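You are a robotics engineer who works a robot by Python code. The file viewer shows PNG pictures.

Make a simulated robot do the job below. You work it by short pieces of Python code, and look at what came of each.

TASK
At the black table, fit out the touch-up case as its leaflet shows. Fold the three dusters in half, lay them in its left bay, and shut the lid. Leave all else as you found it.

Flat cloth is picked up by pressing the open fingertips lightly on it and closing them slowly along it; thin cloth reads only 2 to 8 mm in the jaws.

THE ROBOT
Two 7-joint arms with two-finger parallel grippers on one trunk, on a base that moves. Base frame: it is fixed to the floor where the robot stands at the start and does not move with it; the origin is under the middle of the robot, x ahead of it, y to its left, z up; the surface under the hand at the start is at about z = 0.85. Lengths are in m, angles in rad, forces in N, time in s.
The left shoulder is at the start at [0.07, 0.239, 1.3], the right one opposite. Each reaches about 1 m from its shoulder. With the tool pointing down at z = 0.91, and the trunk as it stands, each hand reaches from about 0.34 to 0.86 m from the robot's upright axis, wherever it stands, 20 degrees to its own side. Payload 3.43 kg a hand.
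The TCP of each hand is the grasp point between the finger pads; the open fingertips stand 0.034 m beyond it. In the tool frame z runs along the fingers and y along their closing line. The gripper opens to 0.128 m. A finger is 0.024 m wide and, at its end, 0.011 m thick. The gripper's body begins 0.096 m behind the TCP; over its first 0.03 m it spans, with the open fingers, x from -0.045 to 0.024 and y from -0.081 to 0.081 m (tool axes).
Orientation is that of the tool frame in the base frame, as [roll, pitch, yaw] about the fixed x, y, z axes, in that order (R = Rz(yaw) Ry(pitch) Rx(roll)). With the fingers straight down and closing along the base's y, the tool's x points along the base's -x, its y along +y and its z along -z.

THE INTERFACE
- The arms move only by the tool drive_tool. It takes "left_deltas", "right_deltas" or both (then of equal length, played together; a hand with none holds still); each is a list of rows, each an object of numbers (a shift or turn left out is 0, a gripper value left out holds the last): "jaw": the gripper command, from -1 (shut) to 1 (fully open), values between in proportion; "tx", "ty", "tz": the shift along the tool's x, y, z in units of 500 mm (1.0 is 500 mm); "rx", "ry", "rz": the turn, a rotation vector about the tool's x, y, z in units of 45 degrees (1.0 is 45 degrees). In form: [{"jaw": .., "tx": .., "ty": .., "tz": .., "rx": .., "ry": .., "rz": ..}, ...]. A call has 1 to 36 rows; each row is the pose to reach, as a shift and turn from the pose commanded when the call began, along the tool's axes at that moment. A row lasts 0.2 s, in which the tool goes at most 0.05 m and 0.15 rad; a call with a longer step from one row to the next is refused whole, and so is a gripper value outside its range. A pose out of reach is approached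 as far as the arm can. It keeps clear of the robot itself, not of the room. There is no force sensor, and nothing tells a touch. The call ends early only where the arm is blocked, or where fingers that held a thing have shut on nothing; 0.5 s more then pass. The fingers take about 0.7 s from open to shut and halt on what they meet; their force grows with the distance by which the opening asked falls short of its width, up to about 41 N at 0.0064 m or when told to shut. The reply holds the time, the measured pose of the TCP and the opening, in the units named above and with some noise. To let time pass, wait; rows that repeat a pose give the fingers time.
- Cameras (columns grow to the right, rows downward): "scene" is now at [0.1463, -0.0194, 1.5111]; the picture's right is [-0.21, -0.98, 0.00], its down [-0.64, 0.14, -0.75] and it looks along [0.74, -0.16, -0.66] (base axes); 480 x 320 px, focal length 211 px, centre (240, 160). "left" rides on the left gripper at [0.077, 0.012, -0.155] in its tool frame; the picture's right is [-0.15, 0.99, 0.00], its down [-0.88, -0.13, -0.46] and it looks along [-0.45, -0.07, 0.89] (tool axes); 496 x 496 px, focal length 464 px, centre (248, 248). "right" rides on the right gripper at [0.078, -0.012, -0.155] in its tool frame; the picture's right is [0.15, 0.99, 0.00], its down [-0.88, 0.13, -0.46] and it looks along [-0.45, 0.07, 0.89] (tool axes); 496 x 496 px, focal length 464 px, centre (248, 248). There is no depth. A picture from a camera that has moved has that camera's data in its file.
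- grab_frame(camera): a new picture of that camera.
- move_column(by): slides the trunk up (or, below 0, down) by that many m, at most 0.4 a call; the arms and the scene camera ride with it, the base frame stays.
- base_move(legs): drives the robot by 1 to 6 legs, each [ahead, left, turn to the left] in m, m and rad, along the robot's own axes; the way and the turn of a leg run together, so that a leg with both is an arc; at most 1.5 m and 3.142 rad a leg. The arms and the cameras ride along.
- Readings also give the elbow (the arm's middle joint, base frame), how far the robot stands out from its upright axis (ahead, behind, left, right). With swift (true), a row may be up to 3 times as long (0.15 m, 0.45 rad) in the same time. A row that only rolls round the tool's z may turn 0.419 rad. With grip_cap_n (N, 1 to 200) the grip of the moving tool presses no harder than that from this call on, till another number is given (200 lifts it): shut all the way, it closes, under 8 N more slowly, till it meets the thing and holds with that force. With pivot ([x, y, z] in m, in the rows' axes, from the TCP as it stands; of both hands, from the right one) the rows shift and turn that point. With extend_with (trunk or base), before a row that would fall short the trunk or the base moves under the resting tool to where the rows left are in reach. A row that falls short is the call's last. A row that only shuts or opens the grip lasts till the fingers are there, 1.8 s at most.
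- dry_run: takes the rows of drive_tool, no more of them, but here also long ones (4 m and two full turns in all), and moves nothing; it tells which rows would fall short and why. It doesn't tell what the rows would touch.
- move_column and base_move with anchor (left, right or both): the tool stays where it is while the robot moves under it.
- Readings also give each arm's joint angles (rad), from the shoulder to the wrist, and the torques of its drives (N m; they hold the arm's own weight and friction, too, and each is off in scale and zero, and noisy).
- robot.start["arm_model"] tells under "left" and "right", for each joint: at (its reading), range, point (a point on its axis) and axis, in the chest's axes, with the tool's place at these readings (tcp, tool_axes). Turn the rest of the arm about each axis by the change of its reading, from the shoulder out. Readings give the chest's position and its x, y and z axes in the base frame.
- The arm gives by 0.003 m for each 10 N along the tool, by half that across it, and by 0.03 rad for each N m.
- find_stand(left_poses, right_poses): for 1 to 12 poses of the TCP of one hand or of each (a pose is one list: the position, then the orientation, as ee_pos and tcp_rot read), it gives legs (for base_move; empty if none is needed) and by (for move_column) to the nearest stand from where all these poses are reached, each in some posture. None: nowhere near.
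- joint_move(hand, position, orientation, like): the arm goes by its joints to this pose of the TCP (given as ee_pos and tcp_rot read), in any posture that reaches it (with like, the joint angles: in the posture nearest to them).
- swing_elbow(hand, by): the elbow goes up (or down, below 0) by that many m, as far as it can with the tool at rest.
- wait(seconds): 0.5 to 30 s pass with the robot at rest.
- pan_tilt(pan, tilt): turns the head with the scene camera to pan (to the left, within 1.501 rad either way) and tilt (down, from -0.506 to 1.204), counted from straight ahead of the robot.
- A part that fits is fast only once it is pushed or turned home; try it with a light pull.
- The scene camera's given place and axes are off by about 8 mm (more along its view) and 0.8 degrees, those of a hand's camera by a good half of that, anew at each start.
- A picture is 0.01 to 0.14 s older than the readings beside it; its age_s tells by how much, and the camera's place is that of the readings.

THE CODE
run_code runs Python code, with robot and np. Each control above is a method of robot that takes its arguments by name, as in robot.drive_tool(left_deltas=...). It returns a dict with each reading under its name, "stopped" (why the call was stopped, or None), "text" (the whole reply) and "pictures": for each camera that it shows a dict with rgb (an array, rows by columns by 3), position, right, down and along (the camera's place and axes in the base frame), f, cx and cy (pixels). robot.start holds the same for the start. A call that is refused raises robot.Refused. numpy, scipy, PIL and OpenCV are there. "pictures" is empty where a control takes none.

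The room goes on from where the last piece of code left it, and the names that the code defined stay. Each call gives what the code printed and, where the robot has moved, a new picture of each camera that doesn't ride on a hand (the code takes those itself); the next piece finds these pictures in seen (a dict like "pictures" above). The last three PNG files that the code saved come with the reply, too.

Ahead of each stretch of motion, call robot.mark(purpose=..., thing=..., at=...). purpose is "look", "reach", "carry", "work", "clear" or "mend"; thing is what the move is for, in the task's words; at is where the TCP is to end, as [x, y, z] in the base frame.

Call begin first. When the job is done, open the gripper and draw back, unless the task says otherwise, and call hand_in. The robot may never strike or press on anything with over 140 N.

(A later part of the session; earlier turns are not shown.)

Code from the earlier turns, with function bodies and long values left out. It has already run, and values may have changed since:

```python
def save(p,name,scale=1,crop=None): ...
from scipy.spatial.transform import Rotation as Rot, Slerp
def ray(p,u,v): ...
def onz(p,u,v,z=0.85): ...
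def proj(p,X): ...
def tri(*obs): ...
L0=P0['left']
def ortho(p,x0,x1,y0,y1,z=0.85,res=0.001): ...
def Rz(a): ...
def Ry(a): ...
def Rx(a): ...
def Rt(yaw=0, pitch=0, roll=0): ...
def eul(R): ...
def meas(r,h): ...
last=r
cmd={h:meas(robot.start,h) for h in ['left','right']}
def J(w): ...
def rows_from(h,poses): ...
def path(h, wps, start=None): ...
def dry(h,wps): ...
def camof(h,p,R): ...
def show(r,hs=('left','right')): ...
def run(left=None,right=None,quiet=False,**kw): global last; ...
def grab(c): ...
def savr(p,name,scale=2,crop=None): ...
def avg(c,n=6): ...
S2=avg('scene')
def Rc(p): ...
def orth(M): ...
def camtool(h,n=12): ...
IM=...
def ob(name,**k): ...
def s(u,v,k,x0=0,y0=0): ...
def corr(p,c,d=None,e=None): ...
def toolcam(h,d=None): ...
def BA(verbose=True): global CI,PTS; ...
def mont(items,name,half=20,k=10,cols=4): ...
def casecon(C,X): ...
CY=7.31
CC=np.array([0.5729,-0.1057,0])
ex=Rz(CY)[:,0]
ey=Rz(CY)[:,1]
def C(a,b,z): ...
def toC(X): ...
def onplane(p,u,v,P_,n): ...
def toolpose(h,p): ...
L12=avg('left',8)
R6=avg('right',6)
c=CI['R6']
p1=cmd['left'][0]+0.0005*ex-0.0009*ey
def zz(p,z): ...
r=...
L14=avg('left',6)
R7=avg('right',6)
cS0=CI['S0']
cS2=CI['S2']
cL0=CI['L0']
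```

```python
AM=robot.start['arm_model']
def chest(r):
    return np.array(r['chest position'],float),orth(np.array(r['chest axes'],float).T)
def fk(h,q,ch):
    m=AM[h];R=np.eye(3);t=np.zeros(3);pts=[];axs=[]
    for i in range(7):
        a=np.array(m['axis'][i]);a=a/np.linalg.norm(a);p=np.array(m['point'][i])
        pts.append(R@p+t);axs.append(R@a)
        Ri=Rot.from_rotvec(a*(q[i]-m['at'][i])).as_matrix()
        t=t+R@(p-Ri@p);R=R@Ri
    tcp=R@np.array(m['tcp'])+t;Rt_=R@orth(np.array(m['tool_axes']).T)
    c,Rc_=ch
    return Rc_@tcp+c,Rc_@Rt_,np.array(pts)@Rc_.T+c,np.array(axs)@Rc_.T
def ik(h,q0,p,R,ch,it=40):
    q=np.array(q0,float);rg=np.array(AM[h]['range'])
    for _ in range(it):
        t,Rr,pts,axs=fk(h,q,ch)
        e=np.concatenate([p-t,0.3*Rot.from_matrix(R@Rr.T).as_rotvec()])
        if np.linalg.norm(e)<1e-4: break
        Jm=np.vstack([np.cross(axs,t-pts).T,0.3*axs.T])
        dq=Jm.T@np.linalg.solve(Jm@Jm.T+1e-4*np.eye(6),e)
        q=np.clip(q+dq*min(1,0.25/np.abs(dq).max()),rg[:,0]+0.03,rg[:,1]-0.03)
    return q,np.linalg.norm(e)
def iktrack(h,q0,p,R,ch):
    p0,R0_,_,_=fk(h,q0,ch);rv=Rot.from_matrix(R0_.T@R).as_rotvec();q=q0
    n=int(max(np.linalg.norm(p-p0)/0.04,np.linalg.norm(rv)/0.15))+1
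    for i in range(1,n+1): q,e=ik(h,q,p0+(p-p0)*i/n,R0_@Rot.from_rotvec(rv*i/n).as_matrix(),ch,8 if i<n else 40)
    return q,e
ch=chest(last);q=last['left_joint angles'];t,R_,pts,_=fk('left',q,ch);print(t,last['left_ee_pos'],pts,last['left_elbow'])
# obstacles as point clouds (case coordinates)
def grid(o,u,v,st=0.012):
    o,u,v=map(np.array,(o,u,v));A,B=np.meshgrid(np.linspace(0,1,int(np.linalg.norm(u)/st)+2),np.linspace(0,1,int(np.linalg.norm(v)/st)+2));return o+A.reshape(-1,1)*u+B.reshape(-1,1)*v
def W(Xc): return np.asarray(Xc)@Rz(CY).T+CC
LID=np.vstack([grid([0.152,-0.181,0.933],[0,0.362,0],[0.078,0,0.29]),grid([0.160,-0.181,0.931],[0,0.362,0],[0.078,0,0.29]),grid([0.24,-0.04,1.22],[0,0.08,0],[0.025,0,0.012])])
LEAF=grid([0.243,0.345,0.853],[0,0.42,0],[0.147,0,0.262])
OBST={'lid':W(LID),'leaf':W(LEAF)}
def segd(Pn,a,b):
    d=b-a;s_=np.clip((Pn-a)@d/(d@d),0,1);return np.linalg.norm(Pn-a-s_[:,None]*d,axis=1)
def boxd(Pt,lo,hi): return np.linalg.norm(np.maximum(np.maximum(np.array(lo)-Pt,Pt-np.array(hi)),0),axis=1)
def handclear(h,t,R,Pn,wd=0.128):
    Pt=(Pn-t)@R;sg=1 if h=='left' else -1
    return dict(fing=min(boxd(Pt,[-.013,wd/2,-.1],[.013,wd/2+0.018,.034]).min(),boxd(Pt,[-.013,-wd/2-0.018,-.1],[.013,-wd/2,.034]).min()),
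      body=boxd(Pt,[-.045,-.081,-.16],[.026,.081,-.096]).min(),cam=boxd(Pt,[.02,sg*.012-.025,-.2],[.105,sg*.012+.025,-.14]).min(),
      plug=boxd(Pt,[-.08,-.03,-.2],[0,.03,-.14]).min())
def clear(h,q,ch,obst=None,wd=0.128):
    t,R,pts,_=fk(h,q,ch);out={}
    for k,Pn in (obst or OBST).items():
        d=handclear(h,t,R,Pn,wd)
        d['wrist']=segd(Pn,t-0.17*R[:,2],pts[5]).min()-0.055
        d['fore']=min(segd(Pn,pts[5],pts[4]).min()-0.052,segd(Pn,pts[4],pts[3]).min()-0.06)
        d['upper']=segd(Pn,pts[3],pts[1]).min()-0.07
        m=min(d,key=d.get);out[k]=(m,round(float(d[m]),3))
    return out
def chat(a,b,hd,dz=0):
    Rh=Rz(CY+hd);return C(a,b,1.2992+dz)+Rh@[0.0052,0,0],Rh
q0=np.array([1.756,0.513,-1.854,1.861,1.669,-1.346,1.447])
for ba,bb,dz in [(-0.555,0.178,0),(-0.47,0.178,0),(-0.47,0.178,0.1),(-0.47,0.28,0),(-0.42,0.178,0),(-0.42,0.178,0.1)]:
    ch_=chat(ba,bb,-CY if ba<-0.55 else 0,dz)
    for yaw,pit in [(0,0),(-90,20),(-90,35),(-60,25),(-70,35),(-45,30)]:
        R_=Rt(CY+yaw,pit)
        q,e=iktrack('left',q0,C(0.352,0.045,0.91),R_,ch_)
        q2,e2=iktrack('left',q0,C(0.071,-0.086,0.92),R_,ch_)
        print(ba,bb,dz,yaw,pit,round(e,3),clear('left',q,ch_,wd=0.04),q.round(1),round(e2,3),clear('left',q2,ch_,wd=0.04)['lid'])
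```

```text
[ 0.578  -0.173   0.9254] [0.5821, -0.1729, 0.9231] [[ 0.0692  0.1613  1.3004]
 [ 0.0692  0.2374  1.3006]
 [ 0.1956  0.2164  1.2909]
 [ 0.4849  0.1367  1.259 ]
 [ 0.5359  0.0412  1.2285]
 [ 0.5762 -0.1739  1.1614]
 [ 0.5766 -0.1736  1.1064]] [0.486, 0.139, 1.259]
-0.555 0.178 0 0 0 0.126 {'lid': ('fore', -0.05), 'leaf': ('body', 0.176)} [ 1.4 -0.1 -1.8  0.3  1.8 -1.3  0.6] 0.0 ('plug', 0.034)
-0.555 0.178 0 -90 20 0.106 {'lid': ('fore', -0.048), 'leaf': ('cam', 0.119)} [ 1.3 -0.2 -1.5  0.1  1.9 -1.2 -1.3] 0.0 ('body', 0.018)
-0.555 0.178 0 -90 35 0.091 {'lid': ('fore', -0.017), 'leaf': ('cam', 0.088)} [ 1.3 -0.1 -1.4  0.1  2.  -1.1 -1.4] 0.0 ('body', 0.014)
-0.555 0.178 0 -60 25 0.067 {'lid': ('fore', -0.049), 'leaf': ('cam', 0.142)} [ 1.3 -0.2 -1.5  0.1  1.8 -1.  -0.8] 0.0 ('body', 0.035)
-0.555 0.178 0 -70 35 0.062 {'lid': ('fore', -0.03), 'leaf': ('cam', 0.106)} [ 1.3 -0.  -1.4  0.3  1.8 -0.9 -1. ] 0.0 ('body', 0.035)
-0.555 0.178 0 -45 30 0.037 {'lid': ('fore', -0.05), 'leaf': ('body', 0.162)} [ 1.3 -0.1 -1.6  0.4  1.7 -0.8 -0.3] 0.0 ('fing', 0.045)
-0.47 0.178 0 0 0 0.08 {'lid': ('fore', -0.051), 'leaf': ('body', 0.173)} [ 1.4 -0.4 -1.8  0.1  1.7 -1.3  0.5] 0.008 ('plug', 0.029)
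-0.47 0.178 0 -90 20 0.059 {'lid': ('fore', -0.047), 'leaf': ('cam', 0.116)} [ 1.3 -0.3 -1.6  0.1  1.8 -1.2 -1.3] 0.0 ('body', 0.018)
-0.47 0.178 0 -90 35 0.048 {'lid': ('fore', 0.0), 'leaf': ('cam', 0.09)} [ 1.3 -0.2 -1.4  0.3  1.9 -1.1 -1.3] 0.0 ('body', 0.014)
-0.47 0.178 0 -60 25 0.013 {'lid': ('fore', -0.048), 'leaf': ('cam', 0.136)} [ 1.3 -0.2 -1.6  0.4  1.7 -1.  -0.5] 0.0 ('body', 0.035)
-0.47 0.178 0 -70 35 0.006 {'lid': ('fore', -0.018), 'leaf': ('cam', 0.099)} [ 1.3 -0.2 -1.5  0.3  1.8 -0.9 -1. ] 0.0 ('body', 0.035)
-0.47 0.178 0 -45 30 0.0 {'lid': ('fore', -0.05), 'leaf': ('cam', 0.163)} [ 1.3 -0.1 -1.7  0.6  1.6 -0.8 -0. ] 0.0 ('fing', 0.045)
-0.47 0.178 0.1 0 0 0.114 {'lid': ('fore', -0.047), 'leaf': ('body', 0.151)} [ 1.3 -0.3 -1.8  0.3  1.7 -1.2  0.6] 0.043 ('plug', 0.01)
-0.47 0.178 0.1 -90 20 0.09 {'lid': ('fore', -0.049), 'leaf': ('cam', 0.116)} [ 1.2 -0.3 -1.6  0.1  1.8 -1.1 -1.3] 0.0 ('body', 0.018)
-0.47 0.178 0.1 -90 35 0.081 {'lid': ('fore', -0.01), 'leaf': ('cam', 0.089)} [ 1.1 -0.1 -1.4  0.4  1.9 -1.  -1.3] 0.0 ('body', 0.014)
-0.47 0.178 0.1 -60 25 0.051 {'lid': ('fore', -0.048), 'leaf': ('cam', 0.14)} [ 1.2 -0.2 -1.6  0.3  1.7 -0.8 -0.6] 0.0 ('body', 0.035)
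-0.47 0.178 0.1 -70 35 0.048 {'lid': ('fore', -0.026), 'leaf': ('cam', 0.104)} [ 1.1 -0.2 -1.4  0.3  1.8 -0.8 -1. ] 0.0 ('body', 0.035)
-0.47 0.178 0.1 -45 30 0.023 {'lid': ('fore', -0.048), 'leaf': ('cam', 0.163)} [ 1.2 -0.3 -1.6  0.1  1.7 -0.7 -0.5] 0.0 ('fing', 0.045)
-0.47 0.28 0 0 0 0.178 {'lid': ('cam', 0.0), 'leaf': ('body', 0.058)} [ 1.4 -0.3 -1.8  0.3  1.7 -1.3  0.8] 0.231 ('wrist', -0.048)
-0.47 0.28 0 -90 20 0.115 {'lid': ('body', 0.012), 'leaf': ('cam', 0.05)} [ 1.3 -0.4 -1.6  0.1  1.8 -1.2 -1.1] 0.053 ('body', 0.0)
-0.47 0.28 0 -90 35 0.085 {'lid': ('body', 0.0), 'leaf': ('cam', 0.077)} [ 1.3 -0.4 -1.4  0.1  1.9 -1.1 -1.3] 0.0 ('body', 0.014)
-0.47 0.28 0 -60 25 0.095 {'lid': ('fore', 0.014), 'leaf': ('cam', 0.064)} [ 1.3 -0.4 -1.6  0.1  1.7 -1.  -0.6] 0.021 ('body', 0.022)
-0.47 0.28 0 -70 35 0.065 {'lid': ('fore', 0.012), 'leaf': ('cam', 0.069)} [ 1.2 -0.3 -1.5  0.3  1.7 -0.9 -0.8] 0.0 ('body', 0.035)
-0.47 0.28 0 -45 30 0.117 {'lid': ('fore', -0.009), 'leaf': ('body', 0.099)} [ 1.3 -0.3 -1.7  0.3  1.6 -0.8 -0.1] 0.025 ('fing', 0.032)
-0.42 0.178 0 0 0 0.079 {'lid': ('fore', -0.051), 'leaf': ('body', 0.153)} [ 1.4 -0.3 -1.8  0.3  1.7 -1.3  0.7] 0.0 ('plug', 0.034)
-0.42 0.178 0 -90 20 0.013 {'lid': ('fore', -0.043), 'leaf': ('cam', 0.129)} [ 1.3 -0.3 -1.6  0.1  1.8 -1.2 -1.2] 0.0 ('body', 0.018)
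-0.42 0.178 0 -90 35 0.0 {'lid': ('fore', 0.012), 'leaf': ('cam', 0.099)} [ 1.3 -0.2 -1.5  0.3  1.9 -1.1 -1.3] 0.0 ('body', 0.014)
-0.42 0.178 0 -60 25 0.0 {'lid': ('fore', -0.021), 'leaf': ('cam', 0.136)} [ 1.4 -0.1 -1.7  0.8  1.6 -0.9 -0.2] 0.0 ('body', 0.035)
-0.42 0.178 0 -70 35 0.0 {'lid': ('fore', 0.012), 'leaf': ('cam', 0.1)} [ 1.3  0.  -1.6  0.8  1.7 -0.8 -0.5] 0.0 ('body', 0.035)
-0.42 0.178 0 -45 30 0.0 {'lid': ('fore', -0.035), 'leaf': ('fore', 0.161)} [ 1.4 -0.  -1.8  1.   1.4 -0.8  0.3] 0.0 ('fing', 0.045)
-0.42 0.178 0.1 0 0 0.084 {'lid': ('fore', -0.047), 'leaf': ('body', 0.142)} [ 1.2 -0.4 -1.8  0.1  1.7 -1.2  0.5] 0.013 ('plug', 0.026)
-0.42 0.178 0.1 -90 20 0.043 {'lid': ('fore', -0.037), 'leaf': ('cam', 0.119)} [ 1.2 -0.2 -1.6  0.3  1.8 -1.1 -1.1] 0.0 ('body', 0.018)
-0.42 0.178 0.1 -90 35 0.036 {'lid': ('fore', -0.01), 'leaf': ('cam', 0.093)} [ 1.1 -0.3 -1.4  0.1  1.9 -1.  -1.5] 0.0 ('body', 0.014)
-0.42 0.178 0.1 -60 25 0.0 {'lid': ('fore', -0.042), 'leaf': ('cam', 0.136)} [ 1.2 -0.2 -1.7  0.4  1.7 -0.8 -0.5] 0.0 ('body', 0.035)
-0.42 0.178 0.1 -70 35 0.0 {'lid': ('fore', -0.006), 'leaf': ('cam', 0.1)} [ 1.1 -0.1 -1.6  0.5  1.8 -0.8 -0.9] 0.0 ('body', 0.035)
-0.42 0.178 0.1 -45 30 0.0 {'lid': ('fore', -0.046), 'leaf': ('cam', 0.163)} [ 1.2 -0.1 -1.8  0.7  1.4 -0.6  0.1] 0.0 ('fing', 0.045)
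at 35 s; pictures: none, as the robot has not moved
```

```python
p1=cmd['left'][0].copy()
robot.mark(purpose="clear",thing="short divider",at=zz(p1,1.02).tolist())
run(left=[dict(p=zz(p1,0.922),j=J(0.026),n=1),dict(n=1),dict(p=zz(p1,1.02),v=0.035)])
robot.mark(purpose="look",thing="room between base and table",at=zz(p1,1.02).tolist())
r=robot.pan_tilt(pan=0.13,tilt=1.2);last=r;print(r['stands out'])
S3=avg('scene',4);save(S3,'s.png',3)
```

```text
t 36.8 stopped: None
left pos [ 0.5815 -0.1731  1.0201] err [-0.0014  0.0004  0.0001] roterr [0.002 0.    0.   ] grip 0.0259 elbow [0.49, 0.15, 1.32] 
   q [1.637, -0.134, -1.785, 1.288, 1.696, -1.374, -0.04] tq [28.71, 0.05, 12.0, -1.31, -0.05, 0.2, -0.07]
[0.65, 0.3, 0.3, 0.61]
at 38 s; pictures: scene, s.png
```

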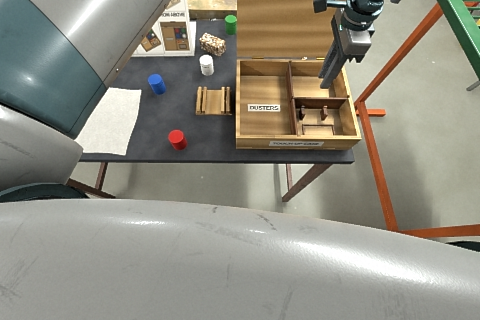

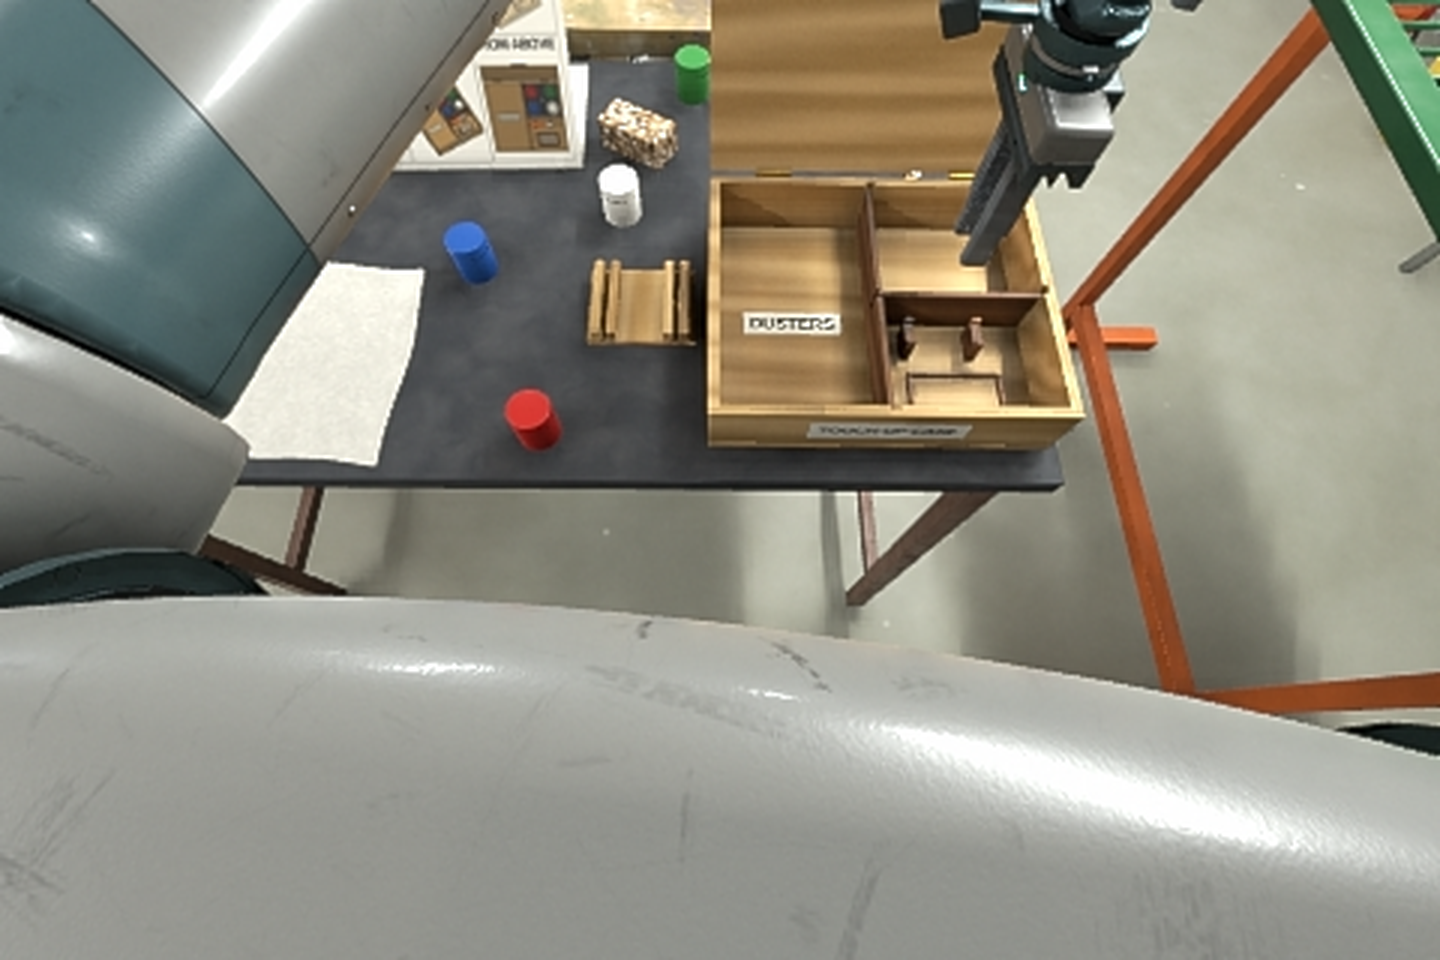

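```python
cS3=corr(S3,'scene');print(cS3['position'])
print('leg R',toC(onz(cS3,853/3,603/3,0.0)),'leg L',toC(onz(corr(S2,'scene'),163,260,0.0)),'rack bar',toC(onz(cS3,1180/3,690/3,0.04)),toC(onz(cS3,1090/3,338/3,0.04)))
print('red',toC(onz(cS3,530/3,407/3,0.903)),'blue',toC(onz(cS3,466/3,236/3,0.903)),'white',toC(onz(cS3,619/3,178/3,0.903)))
print(iktrack('left',q0,np.array([0.5821,-0.1729,0.9231]),Rt(CY-90),chest(last)))
res=[]
for ba in [-0.45,-0.42]:
  for bb in [0.18,0.26,0.34]:
    for dz in [0,-0.1]:
      ch_=chat(ba,bb,0,dz)
      for yaw,pit in [(-90,40),(-75,35),(-75,45),(-65,45)]:
        R_=Rt(CY+yaw,pit);kn=C(0.352,0.045,0.88)
        tcp=kn-R_@[0.012,0,0.034]
        qm,_=iktrack('left',q0,C(0.1,0.25,1.05),Rt(CY+yaw/2,pit/2),ch_)
        q,e=iktrack('left',qm,tcp,R_,ch_)
        if e<0.002: print(ba,bb,dz,yaw,pit,clear('left',q,ch_,wd=0.04),q.round(1))
```

```text
[0.1196 0.0043 1.4631]
leg R [-0.1518 -0.1483  0.    ] leg L [-0.1556  1.0421  0.    ] rack bar [-0.3441 -0.8278  0.04  ] [ 0.5508 -0.8283  0.04  ]
red [-0.1323  0.3539  0.903 ] blue [0.0847 0.4505 0.903 ] white [0.1732 0.2839 0.903 ]
(array([ 1.4817, -0.1619, -1.8549,  1.1975,  1.5866, -1.2861, -0.0735]), np.float64(1.077529647456727e-05))
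-0.45 0.18 0 -75 35 {'lid': ('fore', 0.009), 'leaf': ('cam', 0.087)} [ 1.3 -0.1 -1.5  0.5  1.9 -0.9 -0.9]
-0.45 0.18 0 -75 45 {'lid': ('fore', 0.04), 'leaf': ('cam', 0.068)} [ 1.2  0.  -1.5  0.7  2.  -0.8 -1. ]
-0.45 0.18 0 -65 45 {'lid': ('fore', 0.02), 'leaf': ('cam', 0.078)} [ 1.3  0.1 -1.7  0.9  1.8 -0.6 -0.6]
-0.45 0.18 -0.1 -90 40 {'lid': ('fore', 0.027), 'leaf': ('cam', 0.079)} [ 1.4 -0.2 -1.4  0.2  2.  -1.2 -1.4]
-0.45 0.18 -0.1 -75 35 {'lid': ('fore', 0.021), 'leaf': ('cam', 0.087)} [ 1.4 -0.  -1.5  0.7  1.8 -1.  -0.7]
-0.45 0.18 -0.1 -75 45 {'lid': ('fore', 0.047), 'leaf': ('cam', 0.068)} [ 1.4  0.1 -1.5  0.9  1.9 -0.8 -0.8]
-0.45 0.18 -0.1 -65 45 {'lid': ('fore', 0.023), 'leaf': ('cam', 0.078)} [ 1.4  0.1 -1.6  1.   1.7 -0.7 -0.4]
-0.45 0.26 0 -65 45 {'lid': ('fore', 0.019), 'leaf': ('cam', 0.078)} [ 1.3 -0.1 -1.6  0.6  1.8 -0.6 -0.6]
-0.45 0.26 -0.1 -75 35 {'lid': ('fore', 0.005), 'leaf': ('cam', 0.087)} [ 1.4 -0.3 -1.4  0.2  1.8 -1.1 -0.9]
-0.45 0.26 -0.1 -75 45 {'lid': ('fore', 0.046), 'leaf': ('cam', 0.068)} [ 1.4 -0.1 -1.4  0.6  1.9 -0.9 -0.8]
-0.45 0.26 -0.1 -65 45 {'lid': ('fore', 0.023), 'leaf': ('cam', 0.078)} [ 1.4 -0.  -1.6  0.8  1.7 -0.7 -0.4]
-0.45 0.34 -0.1 -65 45 {'lid': ('fore', 0.019), 'leaf': ('cam', 0.078)} [ 1.4 -0.3 -1.5  0.4  1.7 -0.8 -0.6]
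-0.42 0.18 0 -90 40 {'lid': ('fore', 0.044), 'leaf': ('fore', 0.076)} [ 1.3 -0.1 -1.5  0.4  2.  -1.1 -1.3]
-0.42 0.18 0 -75 35 {'lid': ('fore', 0.024), 'leaf': ('cam', 0.087)} [ 1.3  0.  -1.6  0.8  1.8 -0.8 -0.7]
-0.42 0.18 0 -75 45 {'lid': ('fore', 0.048), 'leaf': ('cam', 0.068)} [ 1.3  0.1 -1.6  0.9  1.9 -0.7 -0.8]
-0.42 0.18 0 -65 45 {'lid': ('fore', 0.023), 'leaf': ('cam', 0.078)} [ 1.3  0.1 -1.8  1.1  1.8 -0.5 -0.4]
-0.42 0.18 -0.1 -90 40 {'lid': ('fore', 0.061), 'leaf': ('fore', 0.065)} [ 1.4  0.  -1.5  0.7  2.  -1.1 -1.1]
-0.42 0.18 -0.1 -75 35 {'lid': ('fore', 0.03), 'leaf': ('cam', 0.087)} [ 1.4  0.1 -1.6  1.   1.8 -0.9 -0.5]
-0.42 0.18 -0.1 -75 45 {'lid': ('fore', 0.052), 'leaf': ('cam', 0.068)} [ 1.4  0.2 -1.5  1.1  1.8 -0.8 -0.6]
-0.42 0.18 -0.1 -65 45 {'lid': ('wrist', 0.023), 'leaf': ('cam', 0.078)} [ 1.4  0.2 -1.7  1.2  1.6 -0.6 -0.2]
-0.42 0.26 0 -75 35 {'lid': ('fore', 0.017), 'leaf': ('cam', 0.087)} [ 1.3 -0.2 -1.6  0.5  1.8 -0.9 -0.8]
-0.42 0.26 0 -75 45 {'lid': ('fore', 0.047), 'leaf': ('cam', 0.068)} [ 1.2 -0.1 -1.6  0.7  1.9 -0.7 -0.8]
-0.42 0.26 0 -65 45 {'lid': ('fore', 0.023), 'leaf': ('cam', 0.078)} [ 1.3 -0.  -1.8  0.9  1.7 -0.5 -0.4]
-0.42 0.26 -0.1 -90 40 {'lid': ('fore', 0.046), 'leaf': ('fore', 0.074)} [ 1.4 -0.3 -1.4  0.3  2.  -1.2 -1.2]
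-0.42 0.26 -0.1 -75 35 {'lid': ('fore', 0.028), 'leaf': ('cam', 0.087)} [ 1.4 -0.1 -1.5  0.7  1.8 -1.  -0.6]
-0.42 0.26 -0.1 -75 45 {'lid': ('fore', 0.052), 'leaf': ('cam', 0.068)} [ 1.4 -0.  -1.5  0.9  1.8 -0.8 -0.6]
-0.42 0.26 -0.1 -65 45 {'lid': ('wrist', 0.023), 'leaf': ('cam', 0.078)} [ 1.4  0.  -1.7  1.   1.6 -0.6 -0.2]
-0.42 0.34 0 -65 45 {'lid': ('fore', 0.02), 'leaf': ('cam', 0.078)} [ 1.2 -0.3 -1.6  0.5  1.8 -0.6 -0.6]
-0.42 0.34 -0.1 -75 45 {'lid': ('fore', 0.048), 'leaf': ('cam', 0.068)} [ 1.4 -0.3 -1.5  0.5  1.8 -0.8 -0.7]
-0.42 0.34 -0.1 -65 45 {'lid': ('wrist', 0.023), 'leaf': ('cam', 0.078)} [ 1.4 -0.2 -1.6  0.8  1.6 -0.7 -0.3]
at 38 s; pictures: none, as the robot has not moved
```

```python
BA_,BB_=-0.425,0.225
def rob(r):
    x,y,h=r['robot x, y, heading'];return np.array([x,y,0]),np.degrees(h)
print(rob(last),last['chest position'])
def future(Xw,Rw,new,newhd):
    # pose to hold now so that after the drive it is Xw,Rw
    o,h=rob(last);T=Rz(h)@Rz(newhd).T
    return o+T@(Xw-new),T@Rw
new=C(BA_,BB_,0)
Lp,LR=future(C(0.06,0.30,1.17),Rt(CY-70,30),new,CY)
Rp,RR=future(C(0.03,-0.17,1.29),Rt(CY,-5),new,CY)
print(Lp,Rp)
wl=[dict(p=Lp,R=LR,j=J(0.05))];wr=[dict(p=Rp,R=RR)]
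dry('left',wl);dry('right',wr)
def sim(h,q,poses,ch,wd=0.05,held=None,obst=None,show_all=False):
    worst={};emax=0
    for p,R,j in poses:
        q,e=iktrack(h,q,p,R,ch);emax=max(emax,e);c=clear(h,q,ch,obst,wd)
        if held is not None:
            for k,Pn in (obst or OBST).items():
                Rh,th,half=held;d=boxd(((Pn-p)@R-th)@Rh,-np.array(half),half).min()
                if d<c[k][1]: c[k]=('held',round(float(d),3))
        if show_all: print(toC(p).round(3),round(e,3),c,q.round(1))
        for k in c:
            if k not in worst or c[k][1]<worst[k][1]: worst[k]=c[k]+(toC(p).round(3).tolist(),)
    print('ikerr',round(emax,4),worst,q.round(2));return q
qa=sim('left',last['left_joint angles'],path('left',wl),chest(last))
ch_=chat(BA_,BB_,0)
RG=Rt(CY-80,42);tg=C(0.352,0.045,0.88)-RG@[0.012,0,0.034];print(toC(tg))
st=(C(0.06,0.30,1.17),Rt(CY-70,30),0)
win=[dict(p=C(0.31,0.27,1.17),R=Rt(CY-80,36)),dict(p=C(0.345,0.11,1.05),R=RG),dict(p=tg+[0,0,0.05]),dict(p=tg)]
qb=sim('left',qa,path('left',win,st),ch_,show_all=True)
```

```text
(array([-0.0015, -0.0036,  0.    ]), np.float64(0.057295779513082325)) [0.0054, -0.0023, 1.2989]
[0.4834 0.0719 1.17  ] [ 0.4539 -0.3981  1.29  ]
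every row is in reach
every row is in reach
ikerr 0.0 {'lid': ('body', 0.13, [-0.008, -0.032, 1.041]), 'leaf': ('fing', 0.398, [-0.057, 0.151, 1.149])} [ 1.78  0.78 -1.59  2.29  1.61 -1.07  0.33]
[0.3496 0.0586 0.9133]
[0.102 0.295 1.17 ] 0.0 {'lid': ('fing', 0.115), 'leaf': ('fing', 0.228)} [ 1.8  0.8 -1.6  2.2  1.7 -1.1  0.2]
[0.143 0.29  1.17 ] 0.0 {'lid': ('fing', 0.094), 'leaf': ('fing', 0.193)} [ 1.7  0.7 -1.6  2.   1.7 -1.   0. ]
[0.185 0.285 1.17 ] 0.0 {'lid': ('fing', 0.08), 'leaf': ('fing', 0.161)} [ 1.7  0.7 -1.6  1.9  1.8 -1.1 -0.1]
[0.227 0.28  1.17 ] 0.0 {'lid': ('fing', 0.063), 'leaf': ('fing', 0.13)} [ 1.7  0.6 -1.5  1.7  1.8 -1.1 -0.3]
[0.268 0.275 1.17 ] 0.0 {'lid': ('fing', 0.057), 'leaf': ('fing', 0.104)} [ 1.6  0.6 -1.5  1.5  1.9 -1.1 -0.4]
[0.31 0.27 1.17] 0.0 {'lid': ('fing', 0.073), 'leaf': ('fing', 0.084)} [ 1.6  0.5 -1.5  1.3  1.9 -1.2 -0.6]
[0.317 0.238 1.146] 0.0 {'lid': ('fing', 0.067), 'leaf': ('fing', 0.093)} [ 1.6  0.4 -1.5  1.3  1.9 -1.1 -0.6]
[0.324 0.206 1.122] 0.0 {'lid': ('body', 0.035), 'leaf': ('cam', 0.078)} [ 1.5  0.4 -1.5  1.2  1.9 -1.  -0.6]
[0.331 0.174 1.098] 0.0 {'lid': ('body', 0.015), 'leaf': ('cam', 0.057)} [ 1.5  0.3 -1.5  1.2  1.9 -1.  -0.6]
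[0.338 0.142 1.074] 0.0 {'lid': ('body', 0.014), 'leaf': ('cam', 0.047)} [ 1.5  0.2 -1.5  1.1  1.9 -1.  -0.7]
[0.345 0.11  1.05 ] 0.0 {'lid': ('body', 0.02), 'leaf': ('cam', 0.049)} [ 1.4  0.1 -1.5  1.   1.9 -0.9 -0.7]
[0.347 0.093 1.021] 0.0 {'lid': ('body', 0.029), 'leaf': ('cam', 0.048)} [ 1.4  0.1 -1.5  0.9  1.9 -0.9 -0.7]
[0.348 0.076 0.992] 0.0 {'lid': ('body', 0.038), 'leaf': ('cam', 0.056)} [ 1.3  0.  -1.5  0.8  1.9 -0.9 -0.8]
[0.35  0.059 0.963] 0.0 {'lid': ('fore', 0.042), 'leaf': ('cam', 0.071)} [ 1.3 -0.  -1.5  0.7  1.9 -0.9 -0.9]
[0.35  0.059 0.938] 0.0 {'lid': ('fore', 0.044), 'leaf': ('cam', 0.072)} [ 1.3 -0.1 -1.5  0.7  1.9 -0.9 -0.9]
[0.35  0.059 0.913] 0.0 {'lid': ('fore', 0.045), 'leaf': ('cam', 0.075)} [ 1.2 -0.1 -1.5  0.6  1.9 -0.9 -1. ]
ikerr 0.0001 {'lid': ('body', 0.014, [0.338, 0.142, 1.074]), 'leaf': ('cam', 0.047, [0.338, 0.142, 1.074])} [ 1.24 -0.08 -1.47  0.58  1.9  -0.87 -1.  ]
at 38 s; pictures: scene
```

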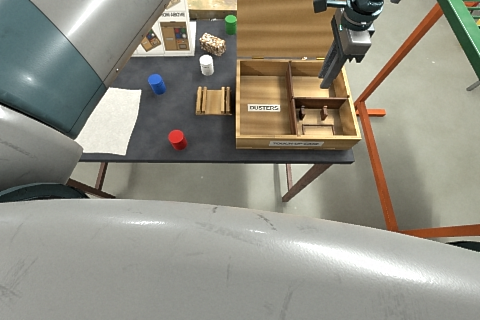

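```python
robot.mark(purpose="reach",thing="pot tray",at=tg.tolist())
run(left=wl,right=wr)
o,h=rob(last);d=Rz(h).T@(new-o);th=np.radians(CY-h)
d=Rz(-np.degrees(th)/2)@d
r=robot.base_move(legs=[[float(d[0]),float(d[1]),float(th)]]);last=r;print(r['text'])
for h in cmd: cmd[h]=meas(r,h)
print(toC(rob(r)[0]),rob(r)[1])
r=robot.pan_tilt(pan=0.0,tilt=0.85);last=r
S4=avg('scene',4);save(S4,'s.png',3)
L15=avg('left',6);R8=avg('right',6);save(L15,'l.png',3);save(R8,'r.png',3)
```

```text
t 40.9 stopped: None
left pos [0.4814 0.073  1.171 ] err [-0.002   0.0011  0.001 ] roterr [-0.001  0.002  0.004] grip 0.0499 elbow [0.389, 0.519, 1.367] 
   q [1.78, 0.784, -1.571, 2.309, 1.604, -1.086, 0.346] tq [22.88, -0.63, 12.39, -2.4, -0.09, 0.71, 0.01]
right pos [ 0.4518 -0.3975  1.2913] err [-0.0021  0.0006  0.0013] roterr [-0.    -0.003 -0.003] grip 0.1279 elbow [0.215, -0.611, 1.459] 
   q [-0.665, 2.028, 1.072, 1.967, -1.044, 1.792, -2.339] tq [10.38, 16.26, 5.34, -4.5, 0.23, 0.08, 0.15]
t: 43.1
left_ee_pos: [0.5915, 0.1989, 1.1716]
left_tcp_rot: [3.136, 0.522, 2.042]
left_grip_width: 0.0499
left_joint angles: [1.78, 0.785, -1.569, 2.311, 1.604, -1.086, 0.346]
left_joint torques: [21.22, -1.96, 10.55, -2.49, -0.06, 0.94, -0.07]
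left_elbow: [0.445, 0.63, 1.367]
right_ee_pos: [0.6203, -0.2715, 1.2917]
right_tcp_rot: [3.14, -0.087, -3.012]
right_grip_width: 0.1279
right_joint angles: [-0.665, 2.028, 1.07, 1.967, -1.04, 1.794, -2.339]
right_joint torques: [9.76, 16.21, 4.93, -5.37, 0.09, -0.06, 0.05]
right_elbow: [0.413, -0.513, 1.459]
trunk travel left (down, up): [-0.78, 0.16]
robot x, y, heading: [0.1257, 0.0672, 0.126]
stands out: [0.53, 0.3, 0.59, 0.7]
chest position: [0.1275, 0.0659, 1.2992]
chest axes: [[0.9921, 0.1251, -0.0028], [-0.1251, 0.9921, 0.001], [0.0029, -0.0006, 1.0]]
head pan, tilt: [0.131, 1.201]
[-0.4216  0.2284  0.    ] 7.219268218648373
at 44 s; pictures: scene, s.png, l.png, r.png
```

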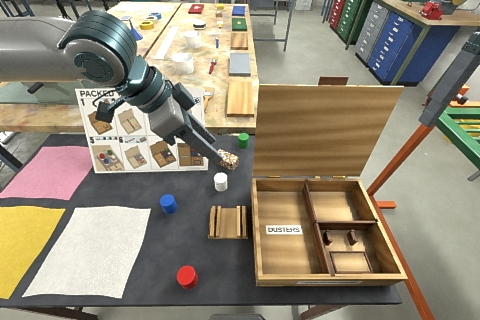

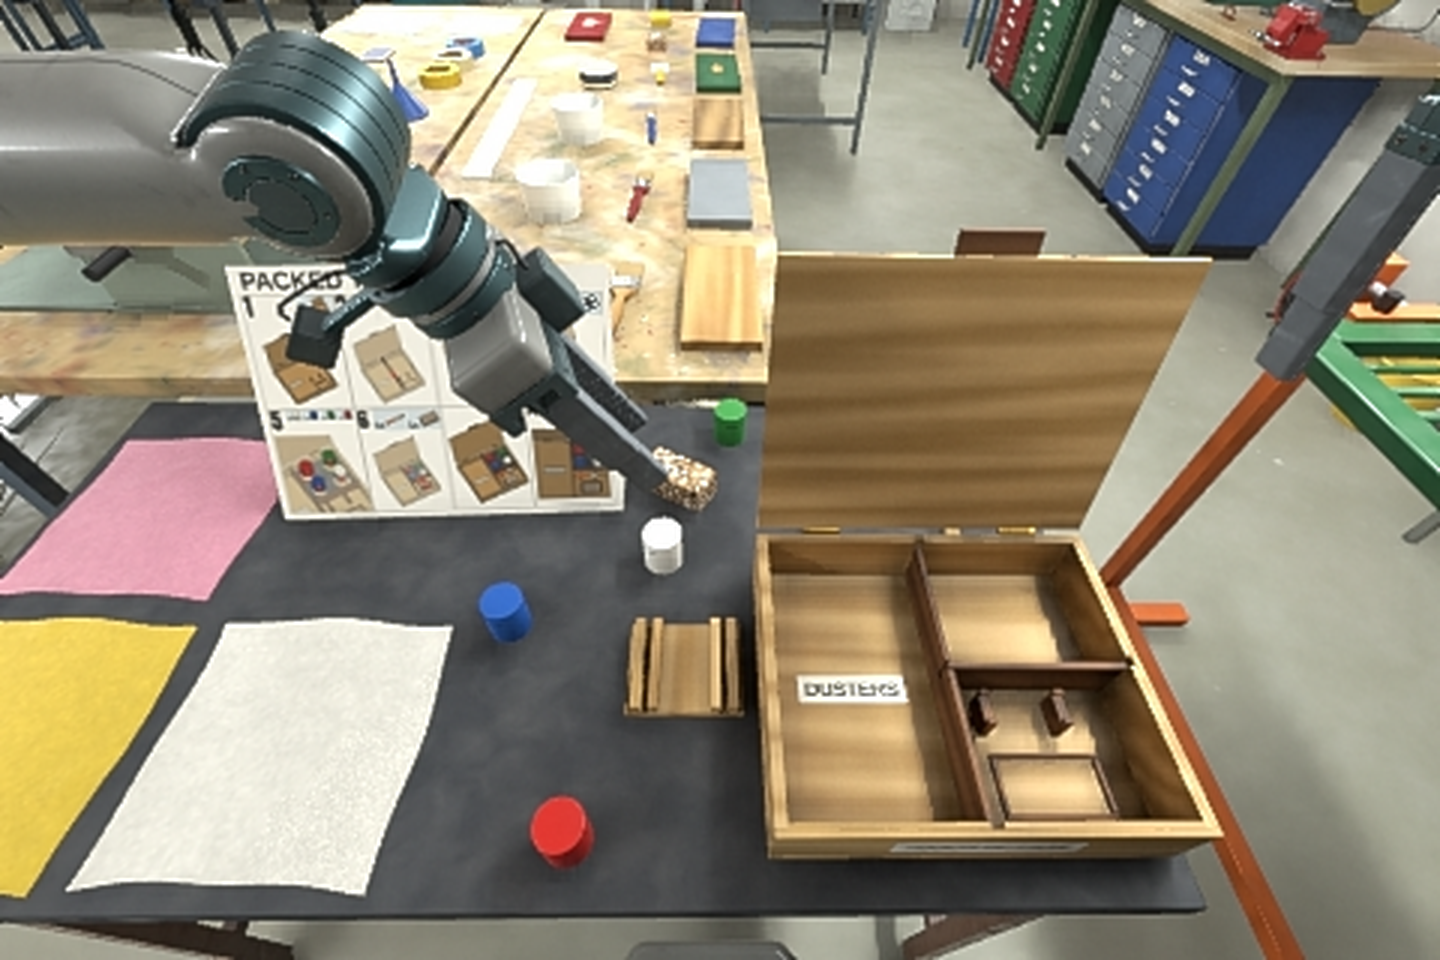

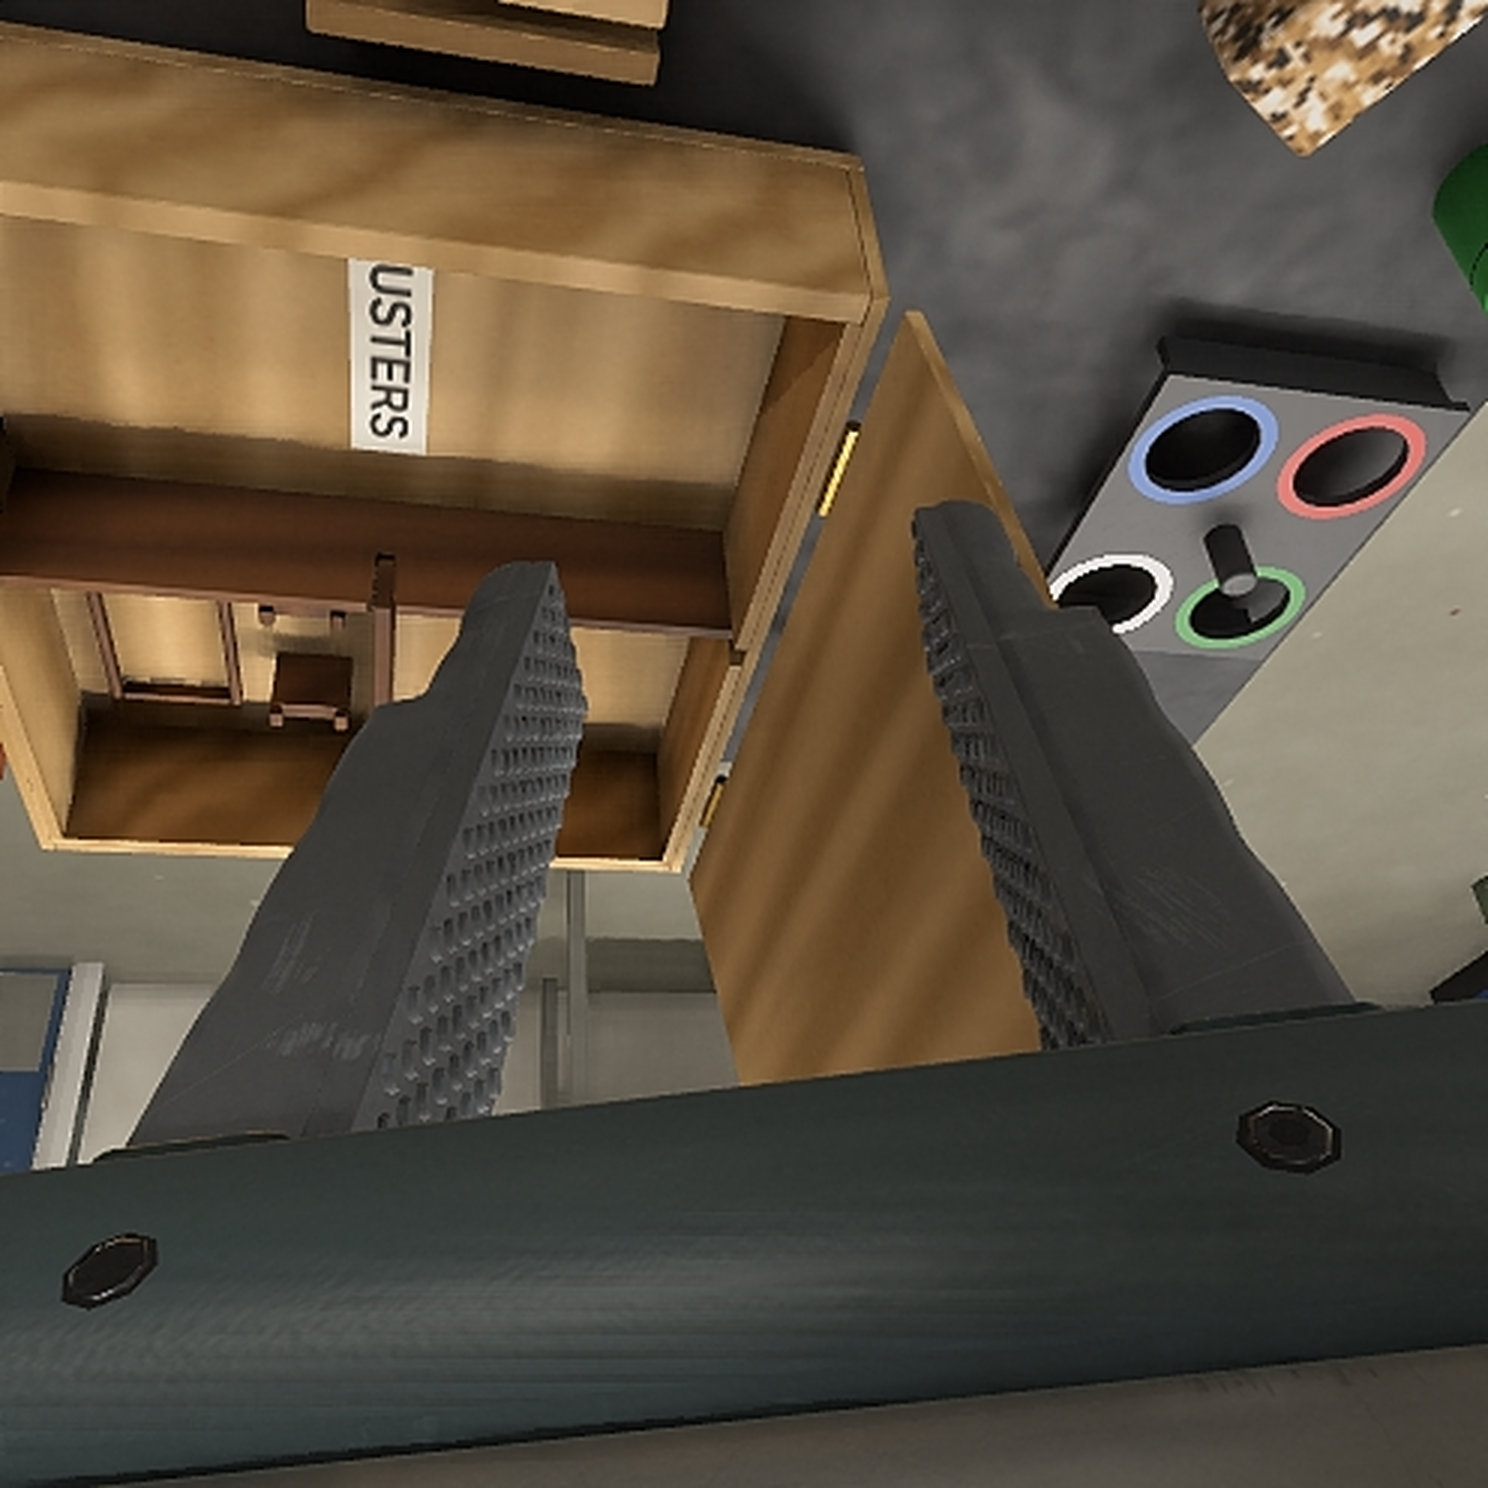

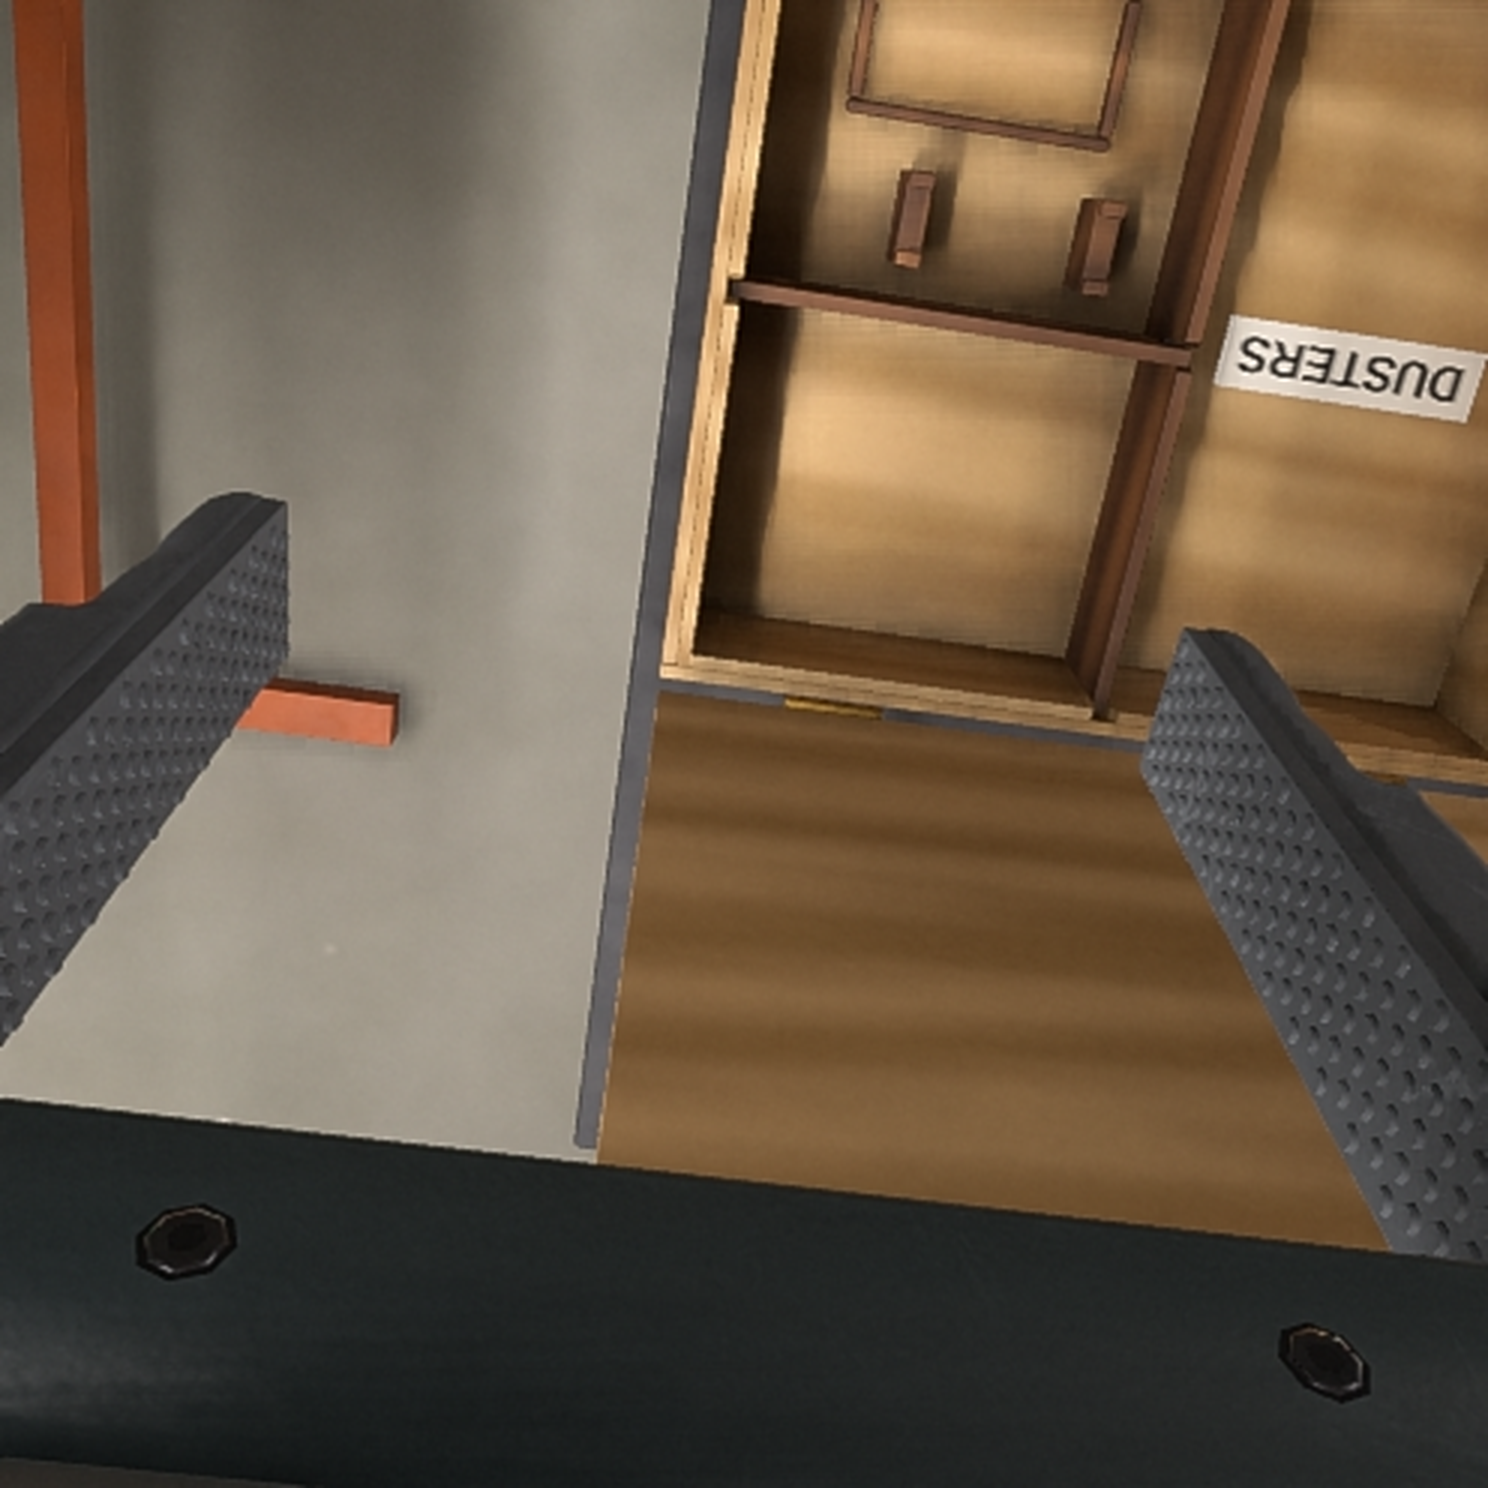

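```python
IM['L15']=(L15,'left');IM['R8']=(R8,'right');IM['S4']=(S4,'scene')
c=corr(L15,'left')
for n,uv in dict(cBL=(890,299),lab3=(352,448),lab4=(424,456),cBR=(678,872),cFR=(44,851),inFR=(63,839)).items(): print(n,proj(c,PTS[n])-np.array(uv)/3)
c=corr(R8,'right')
for n,uv in dict(lab3=(1232,316),lab4=(1213,385),F=(1465,423),cBR=(660,677),hR1=(786,703),hR2=(882,715),rest2n=(919,177),rest2f=(906,258),rest1n=(1110,207),rest1f=(1094,288)).items(): print(n,proj(c,PTS[n])-np.array(uv)/3)
save(L15,'a.png',8,(330,90,496,240))
```

```text
cBL [ 0.5853 -0.782 ]
lab3 [ 0.0377 -0.8377]
lab4 [ 0.7079 -1.2231]
cBR [ 0.5852 -0.6891]
cFR [-0.3628 -1.1745]
inFR [ 0.0579 -0.8272]
lab3 [-0.4462 -0.6899]
lab4 [-0.1021 -0.3744]
F [ 0.0978 -0.5511]
cBR [-0.8058 -0.321 ]
hR1 [-1.1691 -0.5019]
hR2 [ 0.3569 -0.4478]
rest2n [0.7495 0.3381]
rest2f [ 0.3306 -0.0666]
rest1n [0.3568 0.2792]
rest1f [ 0.1285 -0.478 ]
at 44 s; pictures: a.png
```

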